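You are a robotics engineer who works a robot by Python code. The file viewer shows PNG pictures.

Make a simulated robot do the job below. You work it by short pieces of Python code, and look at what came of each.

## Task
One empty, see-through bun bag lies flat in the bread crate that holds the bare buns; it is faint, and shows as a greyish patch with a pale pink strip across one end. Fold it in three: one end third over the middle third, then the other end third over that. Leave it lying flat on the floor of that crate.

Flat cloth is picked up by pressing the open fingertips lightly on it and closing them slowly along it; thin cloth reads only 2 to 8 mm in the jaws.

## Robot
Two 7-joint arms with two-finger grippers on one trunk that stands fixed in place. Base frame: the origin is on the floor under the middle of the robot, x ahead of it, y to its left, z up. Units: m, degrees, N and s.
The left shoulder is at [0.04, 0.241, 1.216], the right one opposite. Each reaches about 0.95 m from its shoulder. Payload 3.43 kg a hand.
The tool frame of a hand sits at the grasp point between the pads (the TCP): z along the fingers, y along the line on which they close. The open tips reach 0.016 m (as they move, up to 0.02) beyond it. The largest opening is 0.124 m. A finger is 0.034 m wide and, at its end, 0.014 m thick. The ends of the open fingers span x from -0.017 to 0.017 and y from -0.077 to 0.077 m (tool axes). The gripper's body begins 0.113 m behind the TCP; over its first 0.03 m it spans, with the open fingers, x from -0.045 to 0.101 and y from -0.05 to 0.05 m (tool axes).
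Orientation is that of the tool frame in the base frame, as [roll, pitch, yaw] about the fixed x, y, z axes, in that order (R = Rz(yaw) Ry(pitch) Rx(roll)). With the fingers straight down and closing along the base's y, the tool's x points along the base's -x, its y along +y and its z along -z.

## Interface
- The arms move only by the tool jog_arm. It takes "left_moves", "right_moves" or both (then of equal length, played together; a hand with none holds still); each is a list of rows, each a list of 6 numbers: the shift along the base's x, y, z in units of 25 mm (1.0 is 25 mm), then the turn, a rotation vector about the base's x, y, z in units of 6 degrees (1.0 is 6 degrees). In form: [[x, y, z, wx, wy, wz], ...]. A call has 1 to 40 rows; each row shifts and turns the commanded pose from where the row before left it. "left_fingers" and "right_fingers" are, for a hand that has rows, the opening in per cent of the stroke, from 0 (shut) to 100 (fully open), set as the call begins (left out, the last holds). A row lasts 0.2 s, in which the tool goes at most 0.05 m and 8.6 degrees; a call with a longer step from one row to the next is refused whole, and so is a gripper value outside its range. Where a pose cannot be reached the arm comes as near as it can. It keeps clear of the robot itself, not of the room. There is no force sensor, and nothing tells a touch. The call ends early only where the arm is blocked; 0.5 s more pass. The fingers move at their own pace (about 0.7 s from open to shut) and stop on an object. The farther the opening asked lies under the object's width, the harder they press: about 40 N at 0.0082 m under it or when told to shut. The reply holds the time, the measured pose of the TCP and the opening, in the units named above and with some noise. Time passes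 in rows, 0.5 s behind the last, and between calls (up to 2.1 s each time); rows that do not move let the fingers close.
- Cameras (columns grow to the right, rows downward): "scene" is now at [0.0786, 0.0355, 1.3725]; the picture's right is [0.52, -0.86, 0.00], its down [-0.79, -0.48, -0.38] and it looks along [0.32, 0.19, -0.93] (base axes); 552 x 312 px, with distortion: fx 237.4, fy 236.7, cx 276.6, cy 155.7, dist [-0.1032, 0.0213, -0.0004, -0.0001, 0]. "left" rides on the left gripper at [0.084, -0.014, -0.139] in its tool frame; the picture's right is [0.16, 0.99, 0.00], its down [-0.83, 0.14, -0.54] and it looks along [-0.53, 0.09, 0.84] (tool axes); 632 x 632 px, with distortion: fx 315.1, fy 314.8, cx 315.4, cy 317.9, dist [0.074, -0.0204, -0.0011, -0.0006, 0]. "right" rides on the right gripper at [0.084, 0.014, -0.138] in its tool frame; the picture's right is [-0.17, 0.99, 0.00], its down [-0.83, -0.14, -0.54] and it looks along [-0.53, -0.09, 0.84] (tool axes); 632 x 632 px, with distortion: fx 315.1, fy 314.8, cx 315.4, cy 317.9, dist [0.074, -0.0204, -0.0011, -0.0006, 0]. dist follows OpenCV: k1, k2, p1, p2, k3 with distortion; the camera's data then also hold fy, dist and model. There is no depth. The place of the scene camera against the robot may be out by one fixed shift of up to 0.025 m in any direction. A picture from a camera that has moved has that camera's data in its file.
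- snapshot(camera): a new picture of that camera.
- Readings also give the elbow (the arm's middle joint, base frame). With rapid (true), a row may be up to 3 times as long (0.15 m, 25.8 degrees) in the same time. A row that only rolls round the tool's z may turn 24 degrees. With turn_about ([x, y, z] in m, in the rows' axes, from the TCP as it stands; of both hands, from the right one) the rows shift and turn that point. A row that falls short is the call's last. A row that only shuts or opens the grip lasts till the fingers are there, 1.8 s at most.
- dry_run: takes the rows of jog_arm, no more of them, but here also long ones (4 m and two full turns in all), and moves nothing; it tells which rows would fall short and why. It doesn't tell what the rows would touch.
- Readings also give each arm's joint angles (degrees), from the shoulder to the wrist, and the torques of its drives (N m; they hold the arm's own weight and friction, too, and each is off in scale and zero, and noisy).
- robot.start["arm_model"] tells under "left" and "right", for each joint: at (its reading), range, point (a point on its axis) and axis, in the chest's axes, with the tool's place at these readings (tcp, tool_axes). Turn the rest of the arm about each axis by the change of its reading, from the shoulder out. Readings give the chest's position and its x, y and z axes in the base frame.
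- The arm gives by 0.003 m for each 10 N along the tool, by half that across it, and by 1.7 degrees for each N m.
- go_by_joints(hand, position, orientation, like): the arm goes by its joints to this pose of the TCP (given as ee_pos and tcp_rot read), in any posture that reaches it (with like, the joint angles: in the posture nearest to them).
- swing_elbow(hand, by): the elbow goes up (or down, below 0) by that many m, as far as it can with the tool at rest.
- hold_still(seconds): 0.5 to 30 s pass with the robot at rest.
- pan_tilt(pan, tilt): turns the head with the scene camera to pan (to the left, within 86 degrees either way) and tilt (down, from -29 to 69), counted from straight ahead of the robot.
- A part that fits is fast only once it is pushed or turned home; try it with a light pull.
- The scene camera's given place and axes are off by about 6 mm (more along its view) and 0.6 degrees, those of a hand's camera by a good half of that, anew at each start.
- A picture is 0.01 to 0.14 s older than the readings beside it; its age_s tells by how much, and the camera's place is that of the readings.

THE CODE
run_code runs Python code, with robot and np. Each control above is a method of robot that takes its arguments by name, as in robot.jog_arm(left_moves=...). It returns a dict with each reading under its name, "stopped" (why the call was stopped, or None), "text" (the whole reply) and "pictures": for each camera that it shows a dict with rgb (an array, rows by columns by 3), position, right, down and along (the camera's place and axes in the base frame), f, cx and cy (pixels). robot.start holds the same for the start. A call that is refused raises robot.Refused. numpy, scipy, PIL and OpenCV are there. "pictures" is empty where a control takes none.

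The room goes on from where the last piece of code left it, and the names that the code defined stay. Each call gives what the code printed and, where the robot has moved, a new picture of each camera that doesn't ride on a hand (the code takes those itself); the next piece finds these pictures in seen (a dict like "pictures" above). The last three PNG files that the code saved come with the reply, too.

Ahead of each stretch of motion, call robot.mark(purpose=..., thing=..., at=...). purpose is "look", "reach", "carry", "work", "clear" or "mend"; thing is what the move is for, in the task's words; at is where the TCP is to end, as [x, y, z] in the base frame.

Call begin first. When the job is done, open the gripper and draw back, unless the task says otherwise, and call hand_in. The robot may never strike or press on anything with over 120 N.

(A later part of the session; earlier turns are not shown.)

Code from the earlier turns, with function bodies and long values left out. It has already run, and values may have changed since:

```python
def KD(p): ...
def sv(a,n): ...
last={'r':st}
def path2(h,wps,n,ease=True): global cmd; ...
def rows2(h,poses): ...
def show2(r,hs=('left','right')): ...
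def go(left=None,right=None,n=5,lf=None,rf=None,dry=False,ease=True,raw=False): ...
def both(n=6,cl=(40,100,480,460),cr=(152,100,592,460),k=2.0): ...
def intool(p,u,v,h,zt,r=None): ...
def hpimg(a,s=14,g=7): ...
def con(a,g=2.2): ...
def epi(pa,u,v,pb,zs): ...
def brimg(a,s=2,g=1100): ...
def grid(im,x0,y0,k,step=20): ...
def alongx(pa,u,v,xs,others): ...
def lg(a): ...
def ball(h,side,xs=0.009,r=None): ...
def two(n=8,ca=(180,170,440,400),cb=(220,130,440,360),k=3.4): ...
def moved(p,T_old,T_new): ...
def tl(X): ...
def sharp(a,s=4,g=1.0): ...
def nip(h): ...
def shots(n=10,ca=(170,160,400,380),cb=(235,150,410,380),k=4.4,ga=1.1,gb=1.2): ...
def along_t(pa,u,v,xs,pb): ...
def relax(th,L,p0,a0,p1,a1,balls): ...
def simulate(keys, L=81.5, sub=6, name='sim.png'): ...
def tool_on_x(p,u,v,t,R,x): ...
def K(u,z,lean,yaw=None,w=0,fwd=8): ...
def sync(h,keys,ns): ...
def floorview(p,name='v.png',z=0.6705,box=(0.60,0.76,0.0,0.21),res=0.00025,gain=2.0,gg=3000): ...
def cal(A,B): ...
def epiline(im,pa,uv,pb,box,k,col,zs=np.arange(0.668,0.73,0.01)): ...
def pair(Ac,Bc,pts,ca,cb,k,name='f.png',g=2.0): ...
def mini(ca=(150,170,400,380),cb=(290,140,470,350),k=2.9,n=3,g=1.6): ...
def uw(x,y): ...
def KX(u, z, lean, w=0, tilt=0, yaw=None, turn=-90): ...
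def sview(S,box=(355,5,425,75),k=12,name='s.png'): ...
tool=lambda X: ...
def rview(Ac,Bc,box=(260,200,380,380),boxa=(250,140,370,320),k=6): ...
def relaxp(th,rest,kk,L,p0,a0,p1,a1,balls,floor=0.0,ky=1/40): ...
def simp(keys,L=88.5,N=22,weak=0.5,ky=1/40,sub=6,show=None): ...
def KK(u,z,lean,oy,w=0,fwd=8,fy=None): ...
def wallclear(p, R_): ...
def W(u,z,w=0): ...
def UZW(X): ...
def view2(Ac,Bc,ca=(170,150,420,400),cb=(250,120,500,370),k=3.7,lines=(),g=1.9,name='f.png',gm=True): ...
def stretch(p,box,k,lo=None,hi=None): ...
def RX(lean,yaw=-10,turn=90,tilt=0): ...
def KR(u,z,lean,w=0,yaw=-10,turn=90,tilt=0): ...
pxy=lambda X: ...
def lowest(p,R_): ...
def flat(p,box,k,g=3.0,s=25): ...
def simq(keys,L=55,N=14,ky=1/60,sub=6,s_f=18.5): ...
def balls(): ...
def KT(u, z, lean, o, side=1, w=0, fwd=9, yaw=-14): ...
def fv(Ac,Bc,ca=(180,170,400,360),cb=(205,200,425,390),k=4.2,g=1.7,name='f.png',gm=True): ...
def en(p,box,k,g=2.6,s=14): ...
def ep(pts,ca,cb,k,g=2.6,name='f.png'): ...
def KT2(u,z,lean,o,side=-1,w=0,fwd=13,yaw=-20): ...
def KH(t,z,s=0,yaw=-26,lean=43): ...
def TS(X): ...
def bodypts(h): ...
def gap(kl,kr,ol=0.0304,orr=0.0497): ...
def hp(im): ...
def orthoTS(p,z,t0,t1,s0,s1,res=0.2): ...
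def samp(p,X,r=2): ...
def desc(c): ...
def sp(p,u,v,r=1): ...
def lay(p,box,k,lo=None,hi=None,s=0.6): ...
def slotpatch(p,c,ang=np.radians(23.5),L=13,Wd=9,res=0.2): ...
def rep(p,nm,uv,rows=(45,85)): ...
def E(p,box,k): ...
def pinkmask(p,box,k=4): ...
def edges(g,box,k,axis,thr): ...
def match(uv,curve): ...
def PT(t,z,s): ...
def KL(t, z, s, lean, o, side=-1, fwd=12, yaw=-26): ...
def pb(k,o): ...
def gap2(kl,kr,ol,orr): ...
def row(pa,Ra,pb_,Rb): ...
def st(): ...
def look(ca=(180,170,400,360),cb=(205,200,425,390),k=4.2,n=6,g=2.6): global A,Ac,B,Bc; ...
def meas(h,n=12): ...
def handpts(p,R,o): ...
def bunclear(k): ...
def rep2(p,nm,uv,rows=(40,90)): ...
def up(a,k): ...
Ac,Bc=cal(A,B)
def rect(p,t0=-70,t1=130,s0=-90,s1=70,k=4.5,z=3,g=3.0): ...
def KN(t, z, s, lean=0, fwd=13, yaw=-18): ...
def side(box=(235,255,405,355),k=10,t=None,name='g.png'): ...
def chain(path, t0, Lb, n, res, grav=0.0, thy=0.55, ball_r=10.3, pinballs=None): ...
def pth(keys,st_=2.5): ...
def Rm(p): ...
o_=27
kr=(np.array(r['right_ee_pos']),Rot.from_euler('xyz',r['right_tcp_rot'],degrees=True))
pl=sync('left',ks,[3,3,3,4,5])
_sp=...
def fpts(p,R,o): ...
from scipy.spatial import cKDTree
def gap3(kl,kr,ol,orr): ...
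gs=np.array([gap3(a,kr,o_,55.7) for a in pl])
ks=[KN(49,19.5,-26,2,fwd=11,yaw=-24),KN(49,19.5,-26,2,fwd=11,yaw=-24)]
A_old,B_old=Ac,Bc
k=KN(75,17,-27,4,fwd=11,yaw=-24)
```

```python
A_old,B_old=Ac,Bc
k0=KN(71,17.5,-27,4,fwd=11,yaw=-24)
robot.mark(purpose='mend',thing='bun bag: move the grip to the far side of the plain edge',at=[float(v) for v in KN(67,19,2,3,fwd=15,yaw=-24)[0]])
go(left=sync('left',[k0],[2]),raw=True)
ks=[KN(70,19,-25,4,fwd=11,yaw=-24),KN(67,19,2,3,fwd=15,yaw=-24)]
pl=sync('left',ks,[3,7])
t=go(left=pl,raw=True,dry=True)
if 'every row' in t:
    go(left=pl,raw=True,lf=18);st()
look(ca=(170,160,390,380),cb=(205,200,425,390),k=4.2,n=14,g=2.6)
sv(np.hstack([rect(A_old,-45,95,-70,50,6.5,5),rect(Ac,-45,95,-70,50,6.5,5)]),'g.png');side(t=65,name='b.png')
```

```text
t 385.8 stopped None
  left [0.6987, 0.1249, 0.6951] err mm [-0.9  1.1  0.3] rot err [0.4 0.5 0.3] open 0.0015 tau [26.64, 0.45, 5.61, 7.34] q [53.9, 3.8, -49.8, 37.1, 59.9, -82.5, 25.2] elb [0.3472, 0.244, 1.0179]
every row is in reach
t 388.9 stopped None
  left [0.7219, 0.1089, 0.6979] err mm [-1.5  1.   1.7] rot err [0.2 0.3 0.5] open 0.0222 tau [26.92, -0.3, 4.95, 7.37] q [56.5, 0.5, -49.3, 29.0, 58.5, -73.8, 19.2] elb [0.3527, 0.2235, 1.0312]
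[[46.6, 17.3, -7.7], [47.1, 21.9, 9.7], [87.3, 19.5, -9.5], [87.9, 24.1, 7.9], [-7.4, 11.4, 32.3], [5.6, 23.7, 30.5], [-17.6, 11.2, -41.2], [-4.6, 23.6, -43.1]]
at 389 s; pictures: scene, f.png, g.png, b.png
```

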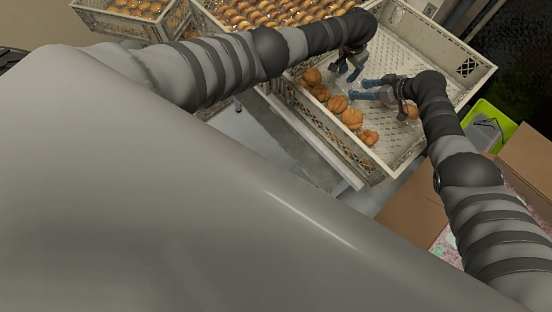

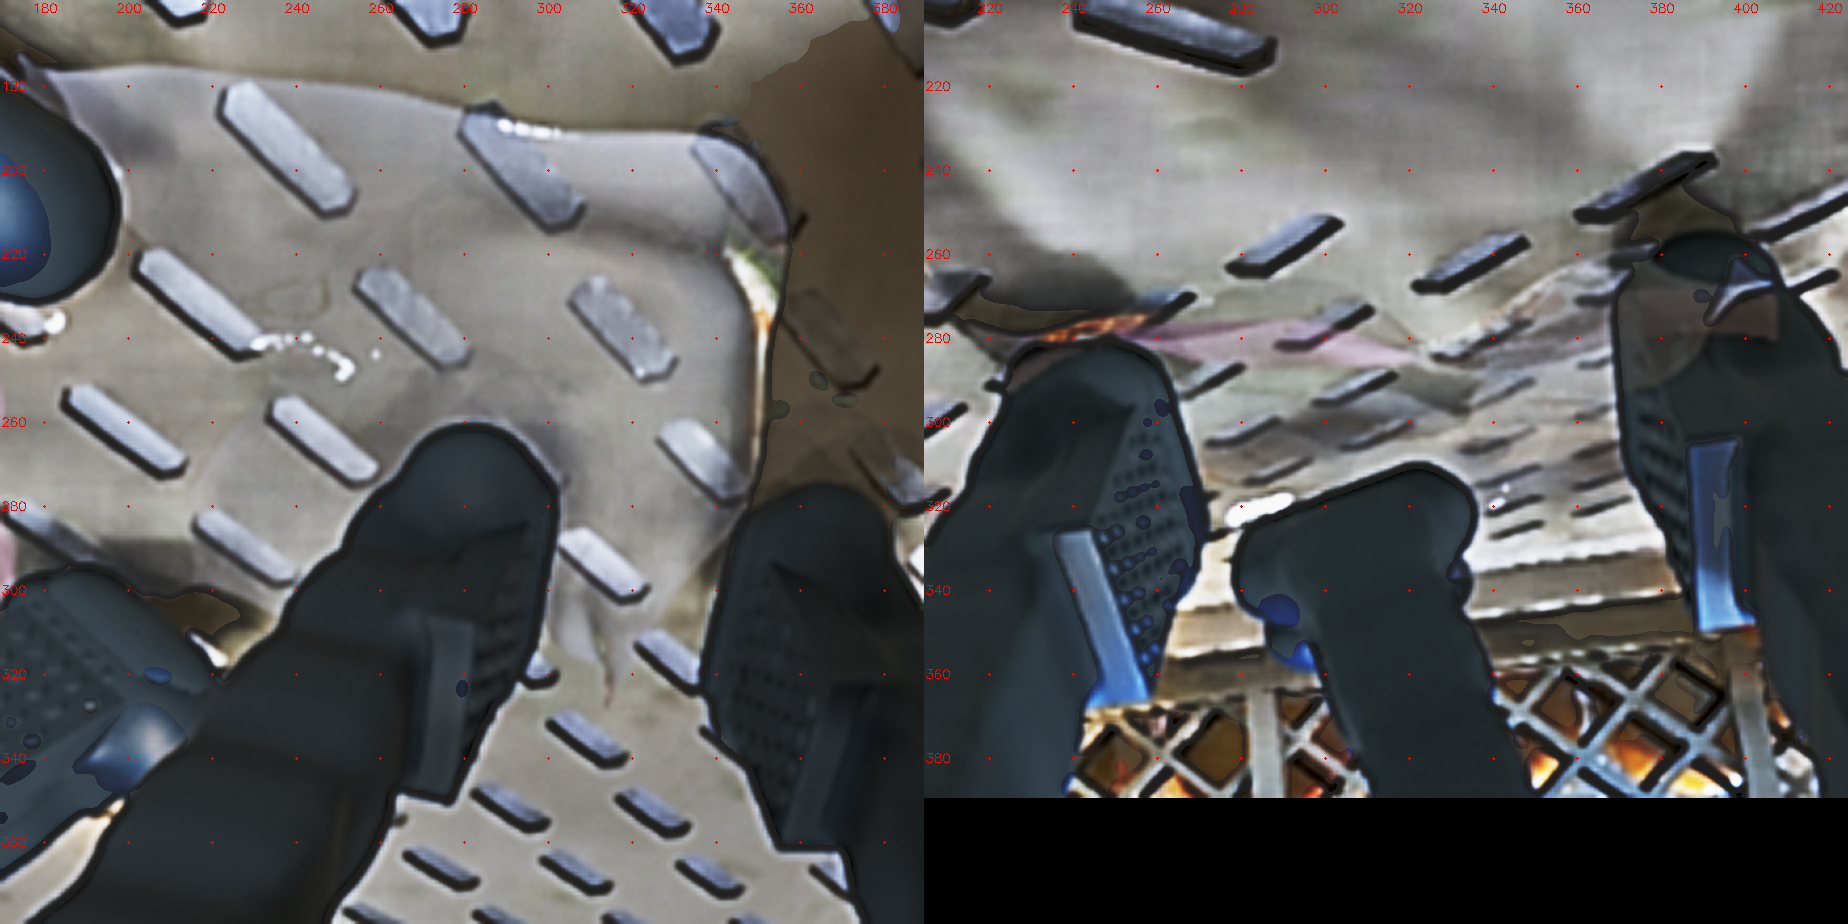

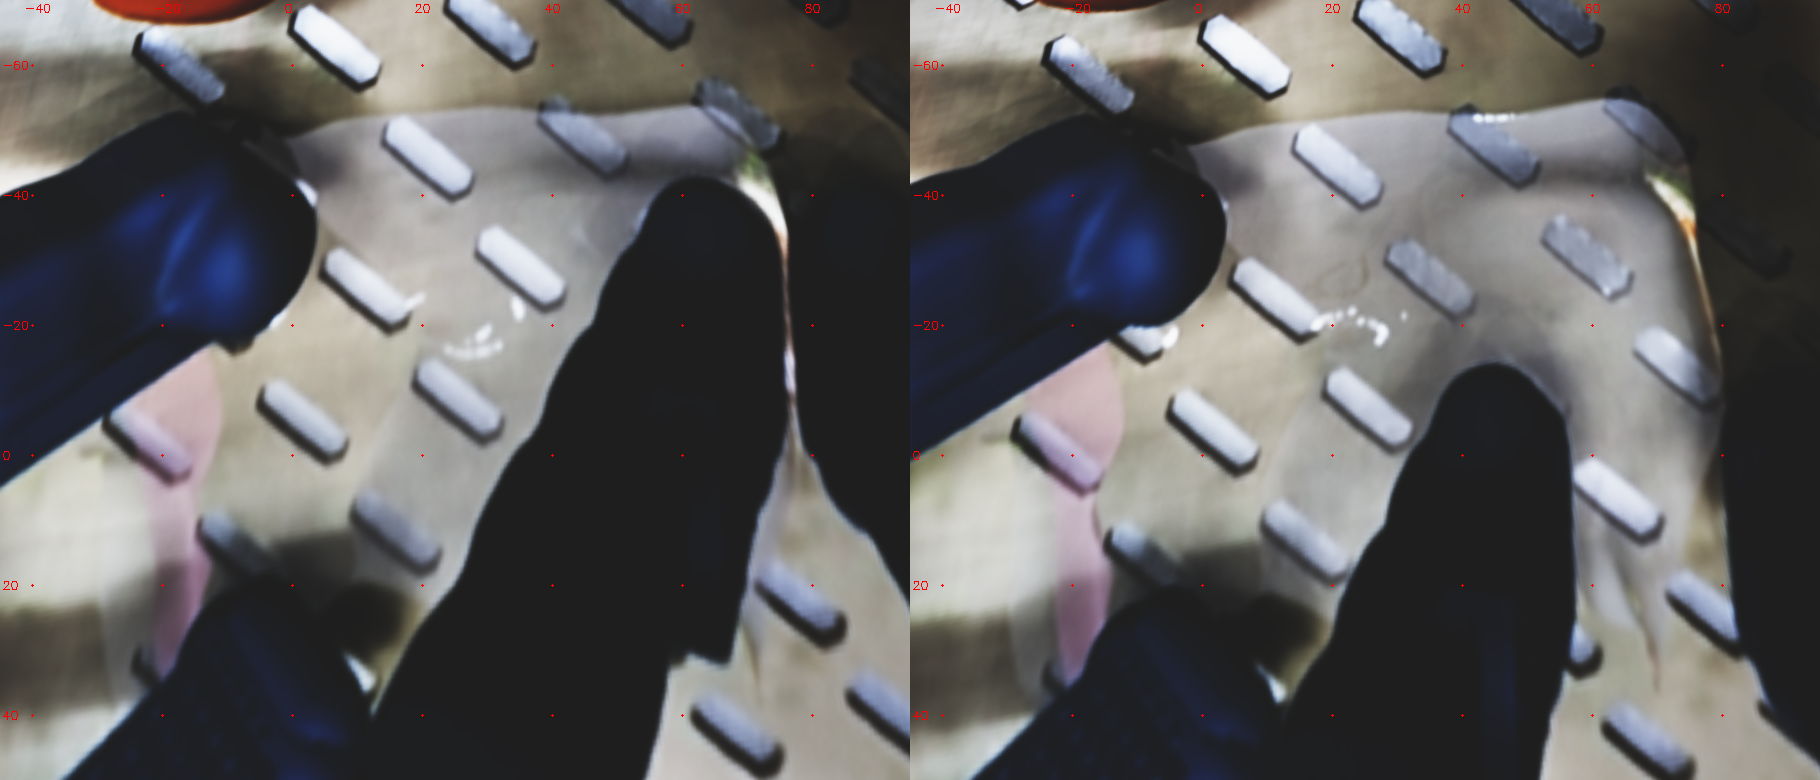

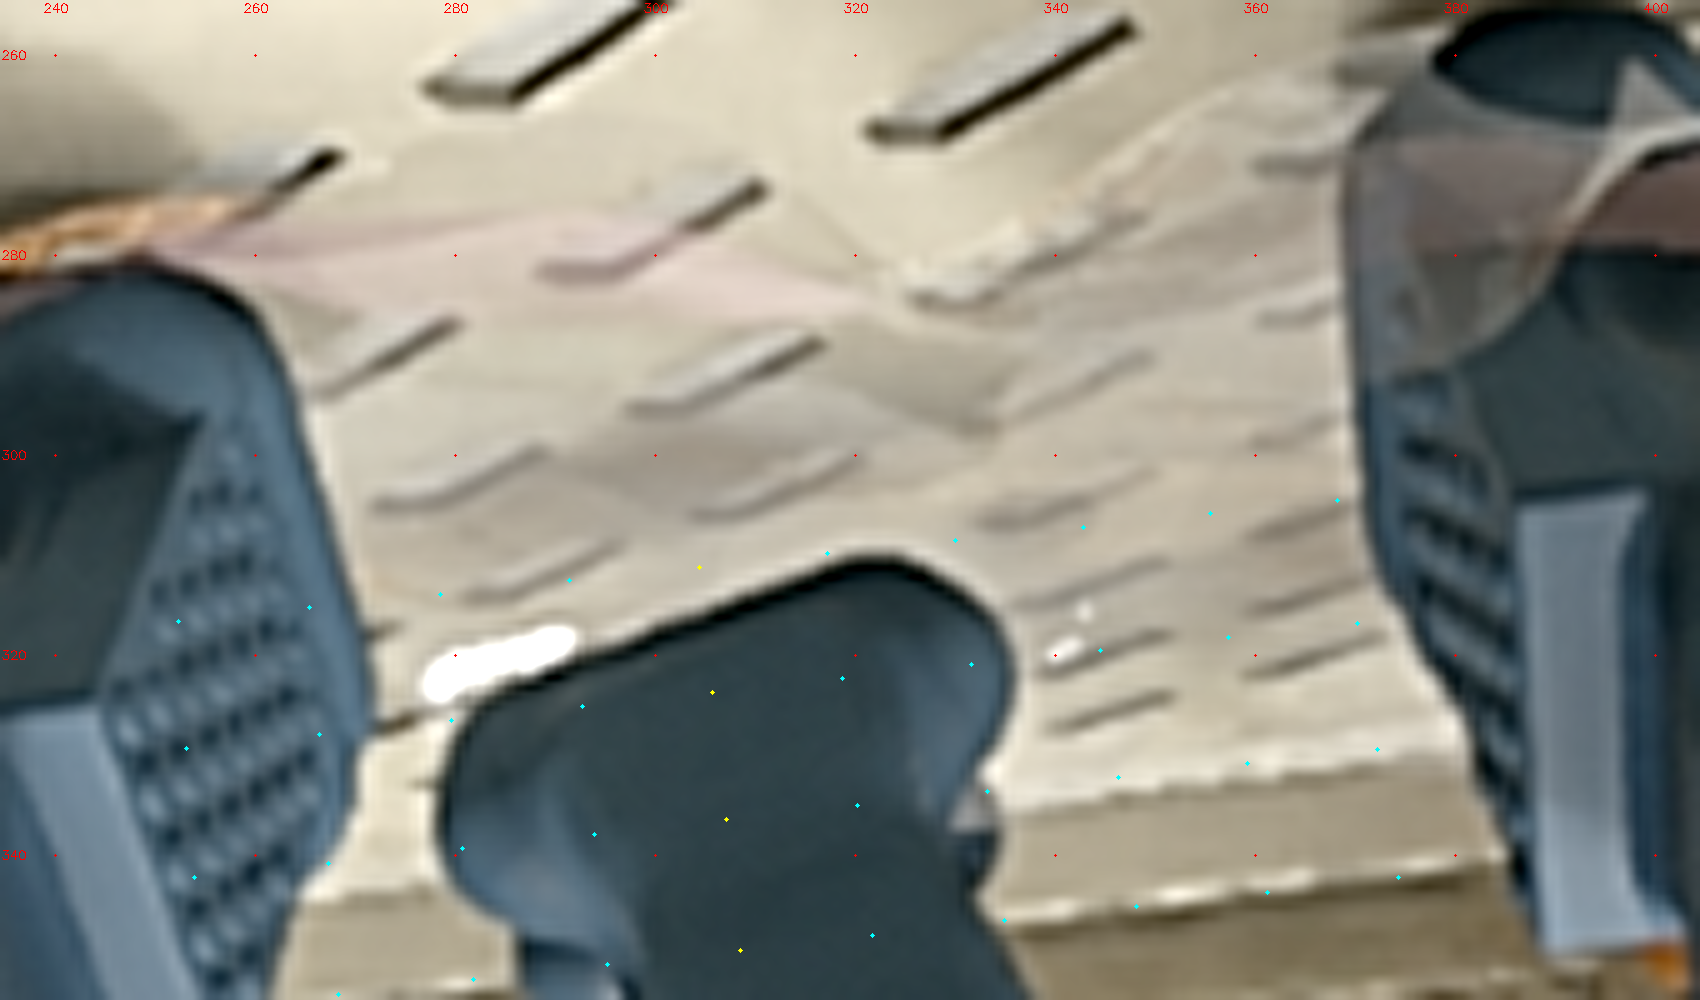

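```python
A_old,B_old=Ac,Bc
ks=[KN(68,15,5,3,fwd=16,yaw=-24)]
robot.mark(purpose='mend',thing='bun bag: take the far side of the plain edge',at=[float(v) for v in ks[-1][0]])
go(left=sync('left',ks,[3]),raw=True)
go(left=sync('left',ks,[3]),raw=True,lf=0);st()
if last['r']['left_opening']>0.0007:
    k=KN(76,15.5,10,4,fwd=17,yaw=-24);pl=sync('left',[k],[6])
    if 'every row' in go(left=pl,raw=True,dry=True):
        robot.mark(purpose='mend',thing='bun bag: pull the crumpled plain end out',at=[float(v) for v in k[0]])
        go(left=pl,raw=True);st()
look(ca=(140,140,370,370),cb=(205,200,425,390),k=4,n=14,g=2.6)
sv(np.hstack([rect(A_old,-45,95,-70,50,6.5,5),rect(Ac,-45,95,-70,50,6.5,5)]),'g.png')
```

```text
t 390.2 stopped None
  left [0.7265, 0.1097, 0.6915] err mm [ 0.1  2.2 -0.6] rot err [0.4 0.6 0.5] open 0.0222 tau [27.9, -0.95, 4.37, 7.03] q [57.3, -0.7, -49.4, 25.2, 58.1, -70.6, 16.8] elb [0.3613, 0.2152, 1.0339]
t 391.3 stopped None
  left [0.7263, 0.1099, 0.6917] err mm [-0.1  2.4 -0.4] rot err [-0.   0.4  0.6] open 0.0015 tau [27.43, -0.53, 4.62, 7.16] q [56.7, 0.0, -49.3, 26.9, 58.1, -70.8, 17.3] elb [0.3575, 0.2159, 1.034]
[[59.8, 11.6, -4.4], [60.3, 16.5, 12.8], [79.8, 12.6, -5.3], [80.3, 17.5, 11.9], [-7.4, 11.4, 32.3], [5.6, 23.7, 30.5], [-17.6, 11.2, -41.2], [-4.6, 23.6, -43.1]]
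every row is in reach
t 392.9 stopped None
  left [0.7342, 0.1119, 0.6935] err mm [-0.  -0.5  0.9] rot err [0.  0.7 0.2] open 0.0015 tau [28.87, 0.35, 4.34, 6.77] q [57.9, -0.9, -49.5, 23.6, 57.5, -68.3, 14.8] elb [0.3619, 0.2124, 1.0371]
[[65.3, 13.2, 1.9], [65.6, 18.3, 19.1], [85.3, 14.5, 1.1], [85.7, 19.6, 18.4], [-7.1, 11.3, 32.5], [5.9, 23.6, 30.7], [-17.4, 11.3, -41.1], [-4.5, 23.6, -42.9]]
at 394 s; pictures: scene, f.png, g.png
```

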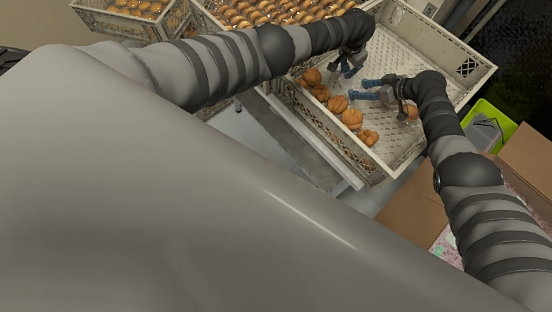

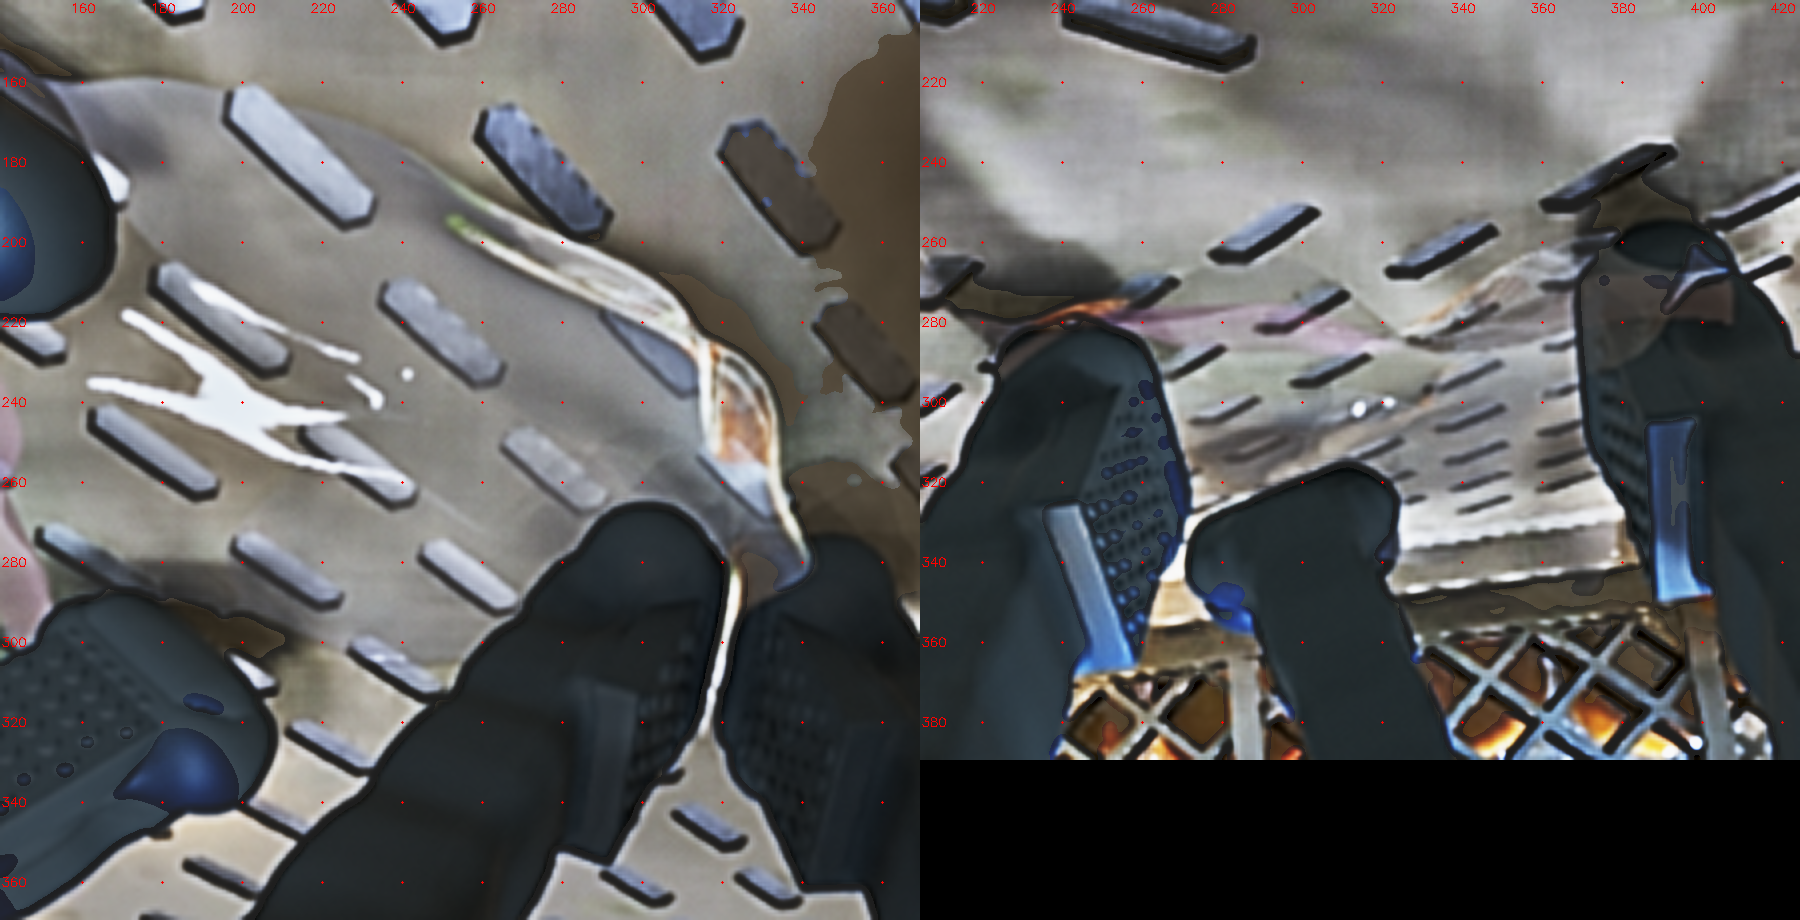

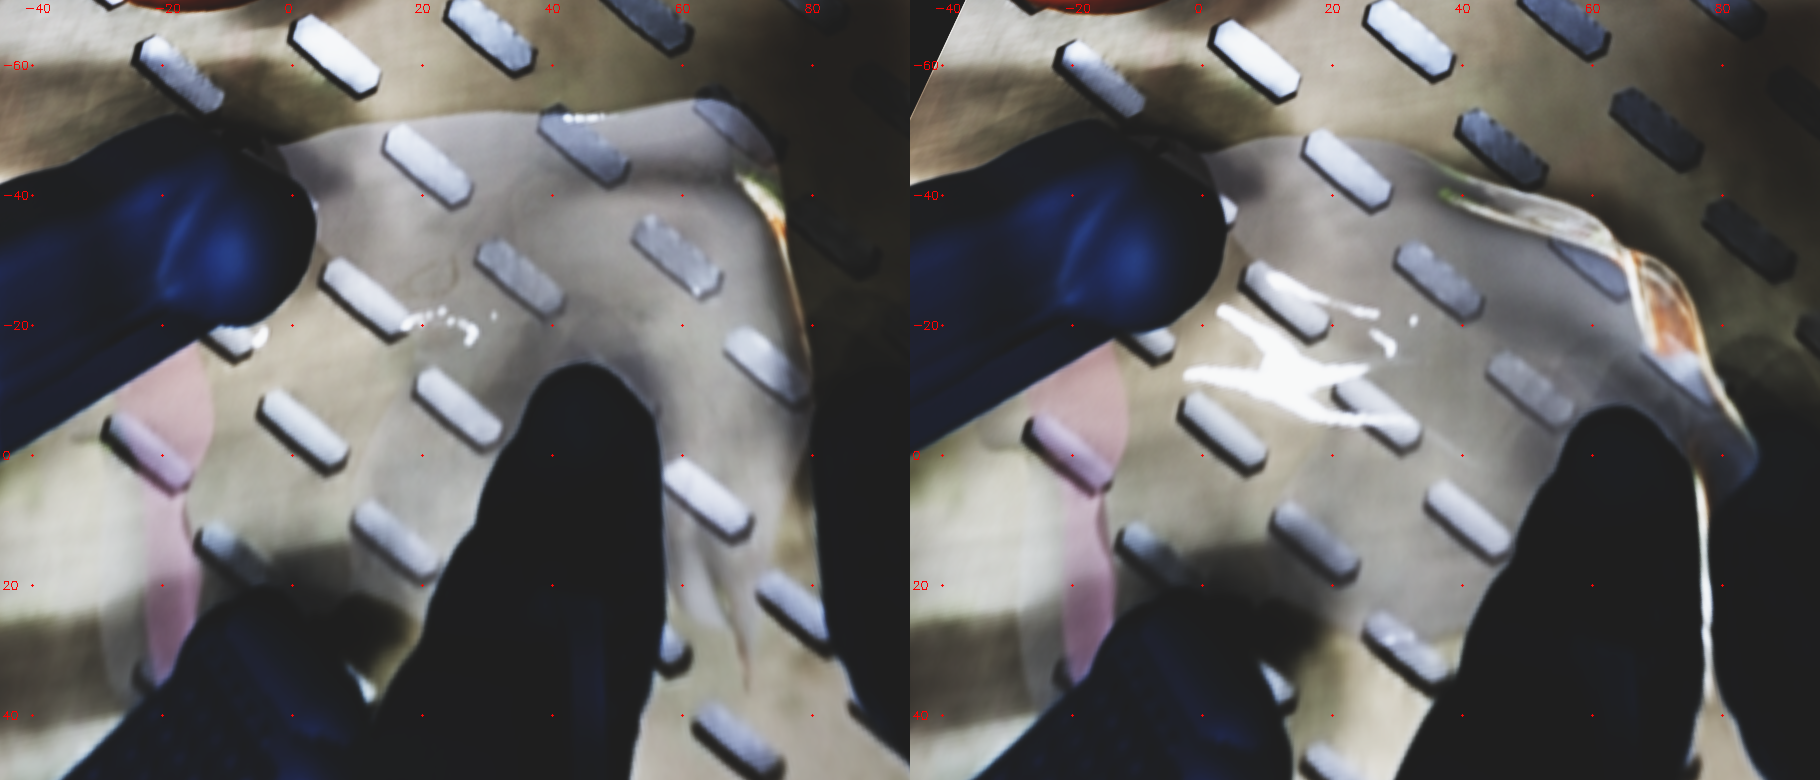

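```python
A_old,B_old=Ac,Bc
k=KN(77,15.5,1.5,4,fwd=16,yaw=-24);pl=sync('left',[k],[5])
robot.mark(purpose='mend',thing='bun bag: lay the near edge flat',at=[float(v) for v in k[0]])
go(left=pl,raw=True);st()
look(ca=(140,140,370,370),cb=(205,200,425,390),k=4,n=14,g=2.6)
sv(np.hstack([rect(A_old,-45,95,-70,50,6.5,5),rect(Ac,-45,95,-70,50,6.5,5)]),'g.png')
```

```text
t 395.7 stopped None
  left [0.7274, 0.1179, 0.6937] err mm [0.2 0.9 1.1] rot err [0.1 0.6 0.2] open 0.0015 tau [27.86, 0.32, 4.8, 6.74] q [56.4, 1.0, -49.4, 28.4, 57.6, -71.7, 17.6] elb [0.357, 0.2266, 1.0309]
[[67.7, 13.5, -7.0], [68.0, 18.3, 10.3], [87.7, 14.8, -7.8], [88.1, 19.6, 9.5], [-7.1, 11.3, 32.3], [5.8, 23.6, 30.5], [-17.6, 11.3, -41.3], [-4.7, 23.6, -43.2]]
at 397 s; pictures: scene, f.png, g.png
```

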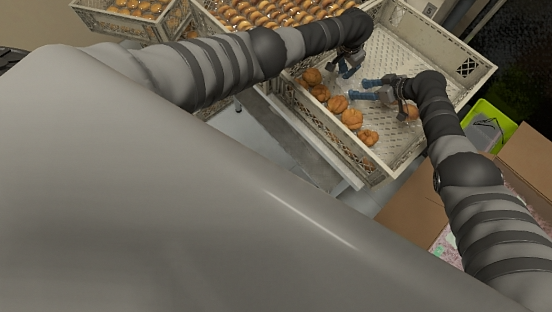

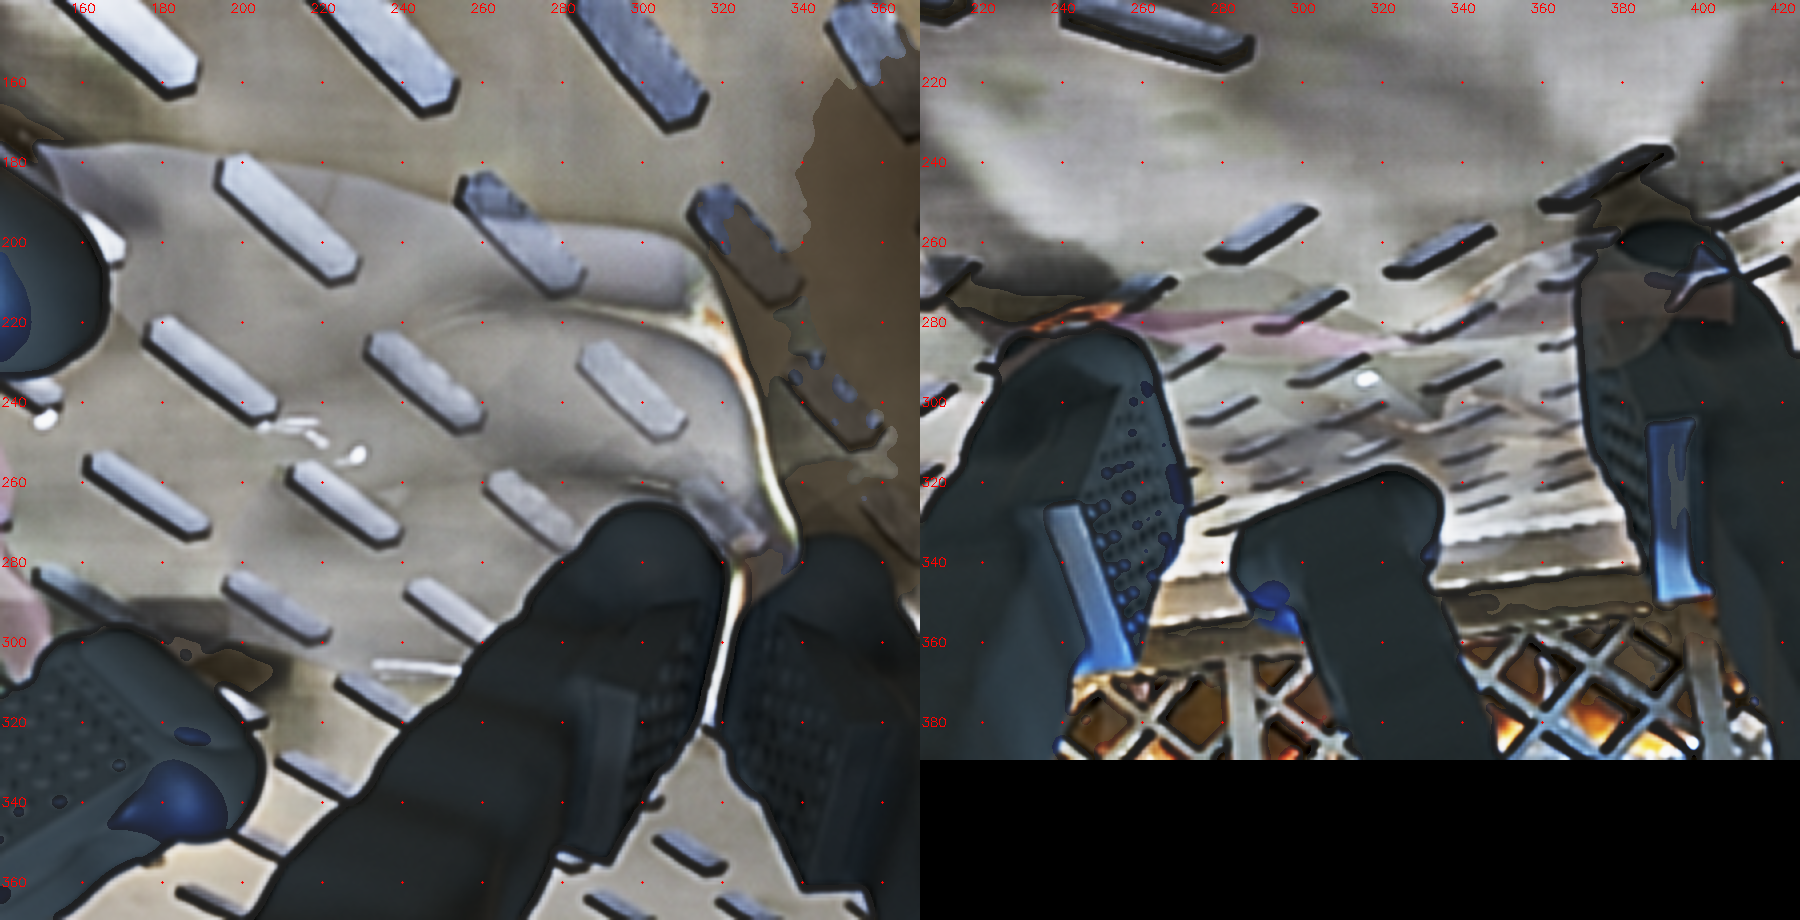

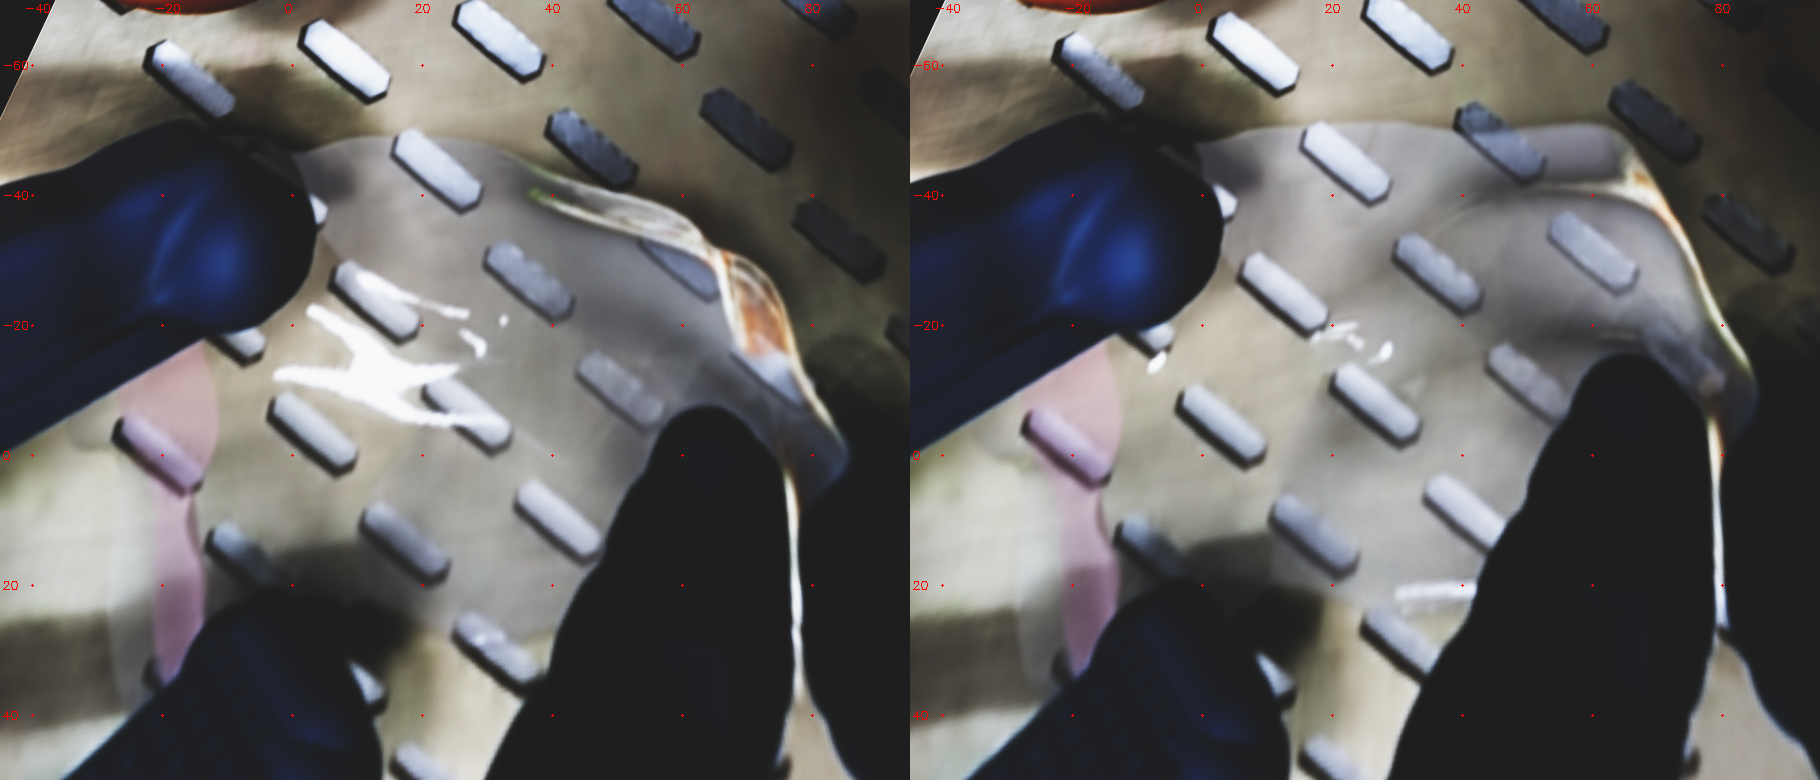

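```python
A_old,B_old=Ac,Bc
ks=[KN(72,26,1.5,4,fwd=15,yaw=-24),KN(62,35,1.5,4,fwd=15,yaw=-24),KN(50,38.5,1.5,6,fwd=15,yaw=-24),KN(41,37,1.5,8,fwd=15,yaw=-24)]
pl=sync('left',ks,[3,3,3,3]);gs=np.array([gap3(a,kr,1.5,55.7) for a in pl[-4:]]);print(gs)
t=go(left=pl,raw=True,dry=True)
if 'every row' in t and gs.min()>4:
    robot.mark(purpose='work',thing='bun bag: fold the plain end third over the middle',at=[float(v) for v in ks[-1][0]])
    go(left=pl,raw=True);st();look(ca=(230,140,430,370),cb=(205,200,425,390),k=4.0,n=12,g=2.4)
    sv(np.hstack([rect(A_old,-45,95,-70,50,6.5,5),rect(Ac,-45,95,-70,50,6.5,5)]),'g.png');side(t=45,name='b.png')
```

```text
[[24.2 41.7]
 [21.5 37.1]
 [19.1 32.7]
 [16.6 28.3]]
every row is in reach
t 401.4 stopped None
  left [0.7106, 0.0857, 0.7152] err mm [-0.7  1.7  1.1] rot err [-0.   0.2  0.3] open 0.0015 tau [26.83, -1.61, 5.47, 7.2] q [53.7, 1.6, -51.5, 41.3, 53.8, -82.1, 31.1] elb [0.3478, 0.2244, 1.0133]
[[32.2, 34.4, -8.2], [32.2, 39.0, 9.2], [52.1, 37.2, -9.0], [52.2, 41.8, 8.4], [-7.4, 11.3, 32.3], [5.5, 23.7, 30.5], [-17.9, 11.2, -41.2], [-4.9, 23.6, -43.0]]
at 402 s; pictures: scene, f.png, g.png, b.png
```

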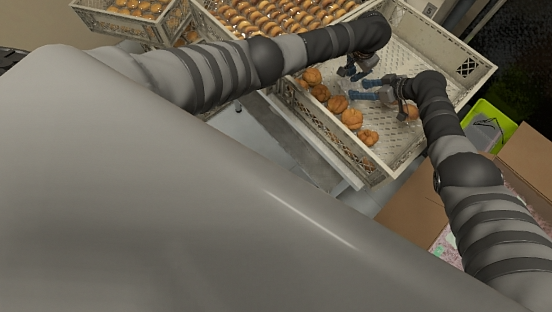

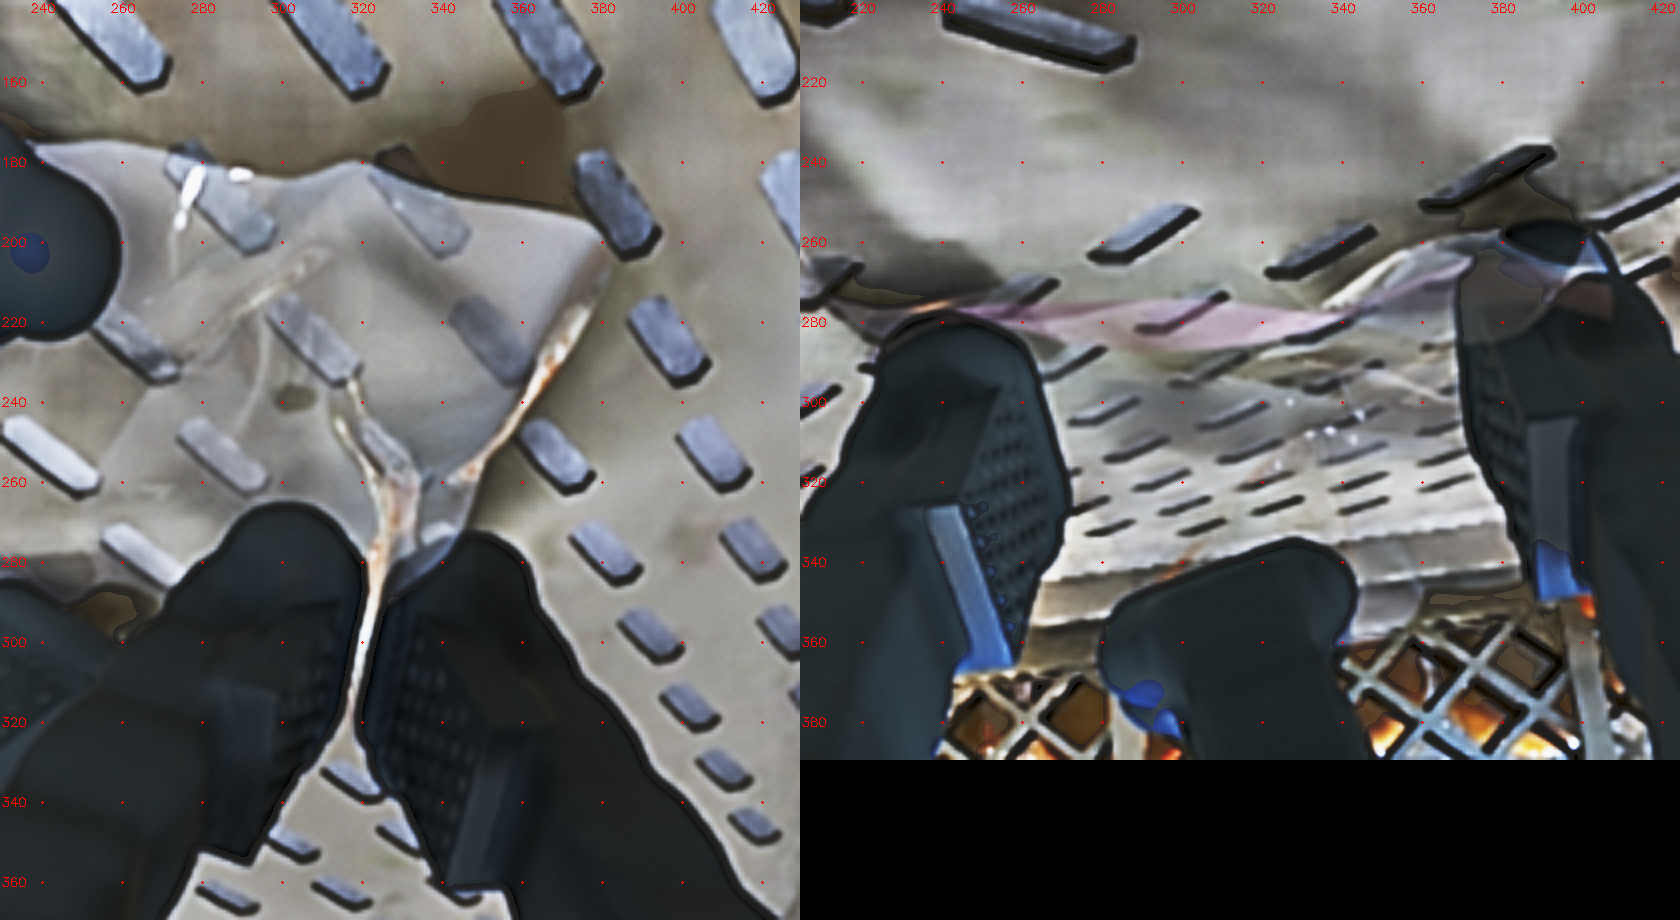

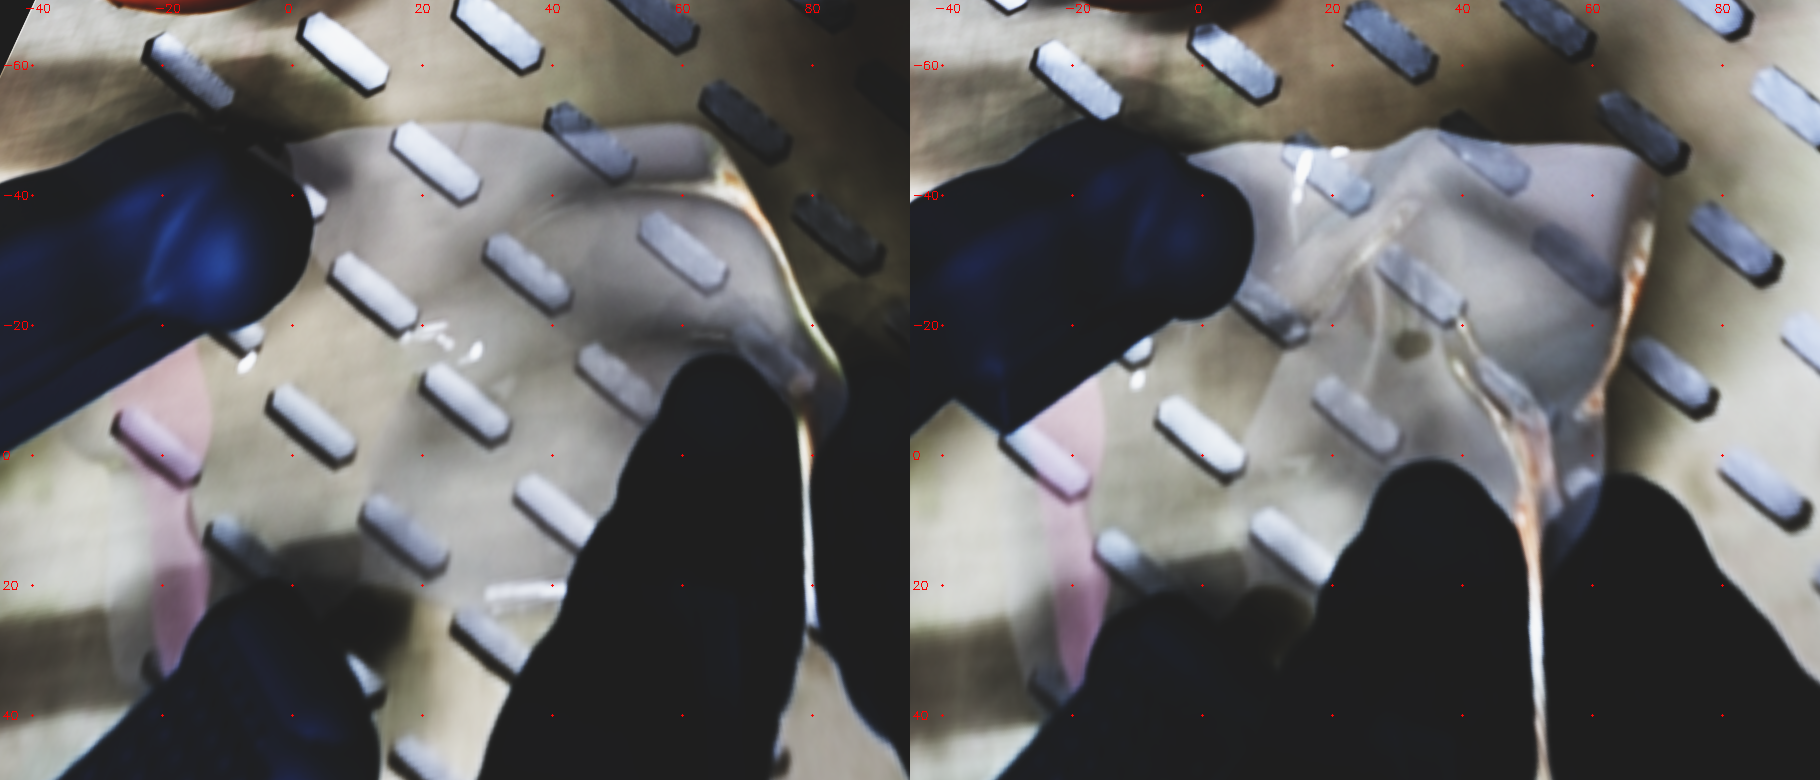

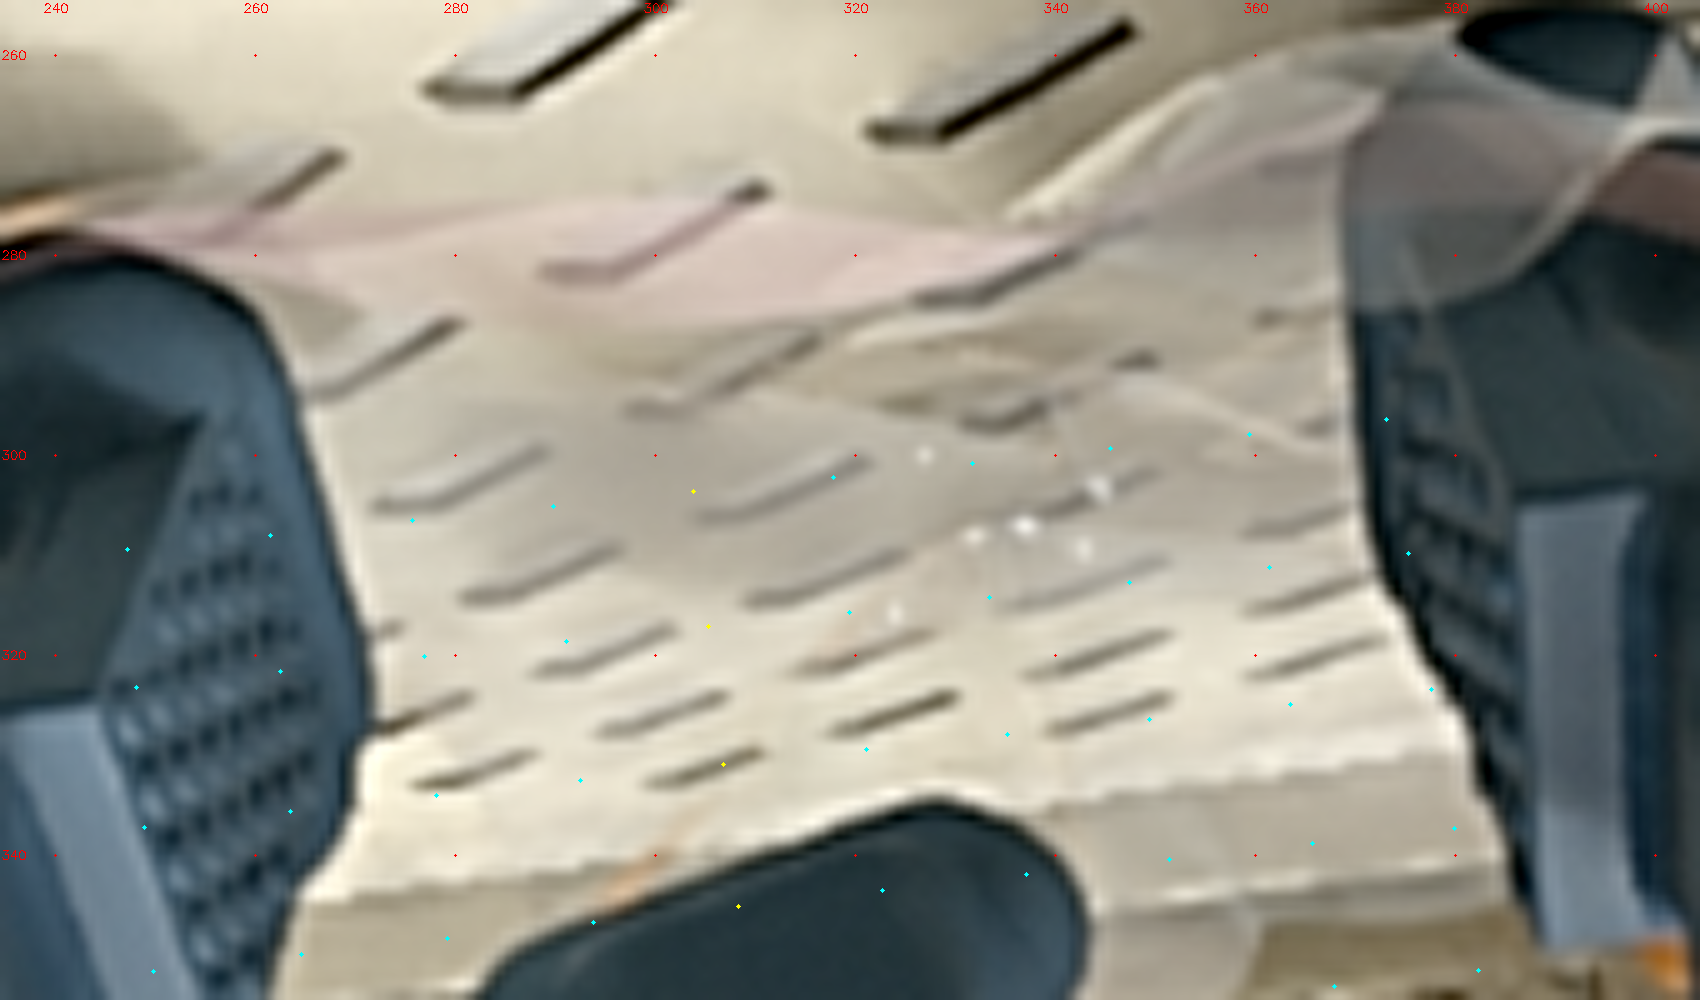

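```python
A_old,B_old=Ac,Bc
o_=21
k0=KN(51,37,1.5,4,fwd=15,yaw=-24)
ks=[KL(41,32,0,3,o_,fwd=14,yaw=-24),KL(40.5,22,-7,2,o_,fwd=13,yaw=-25),KL(40,10,-11,2,o_,fwd=12,yaw=-26)]
robot.mark(purpose='work',thing='bun bag: set the hinge of the first fold',at=[float(v) for v in ks[-1][0]])
go(left=sync('left',[k0],[3]),raw=True)
pl=sync('left',ks,[3,4,5])
t=go(left=pl,raw=True,dry=True)
if 'every row' in t:
    go(left=pl,raw=True,lf=17);st();look(ca=(200,170,400,390),cb=(205,200,425,390),k=4.2,n=12,g=2.4)
    sv(np.hstack([rect(A_old,-45,95,-70,50,6.5,5),rect(Ac,-45,95,-70,50,6.5,5)]),'g.png');side(t=60,name='b.png')
```

```text
t 403.2 stopped None
  left [0.7162, 0.0958, 0.7143] err mm [0.3 2.2 0.1] rot err [0.1 0.5 0.1] open 0.0011 tau [26.31, -0.29, 5.39, 7.82] q [54.6, 2.2, -48.8, 38.1, 57.7, -80.4, 25.8] elb [0.3513, 0.2314, 1.0179]
every row is in reach
t 406.2 stopped None
  left [0.7087, 0.1086, 0.691] err mm [-0.4  1.5  1.1] rot err [0.  0.2 0.4] open 0.0214 tau [27.3, -0.83, 4.73, 7.39] q [56.1, 0.3, -47.5, 28.7, 59.7, -77.3, 17.5] elb [0.3569, 0.2203, 1.0294]
[[41.0, 11.2, -20.7], [40.9, 14.9, -3.1], [80.9, 12.5, -21.0], [81.0, 16.2, -3.4], [-7.4, 11.3, 32.4], [5.5, 23.7, 30.6], [-17.7, 11.2, -41.1], [-4.8, 23.6, -42.9]]
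at 406 s; pictures: scene, f.png, g.png, b.png
```

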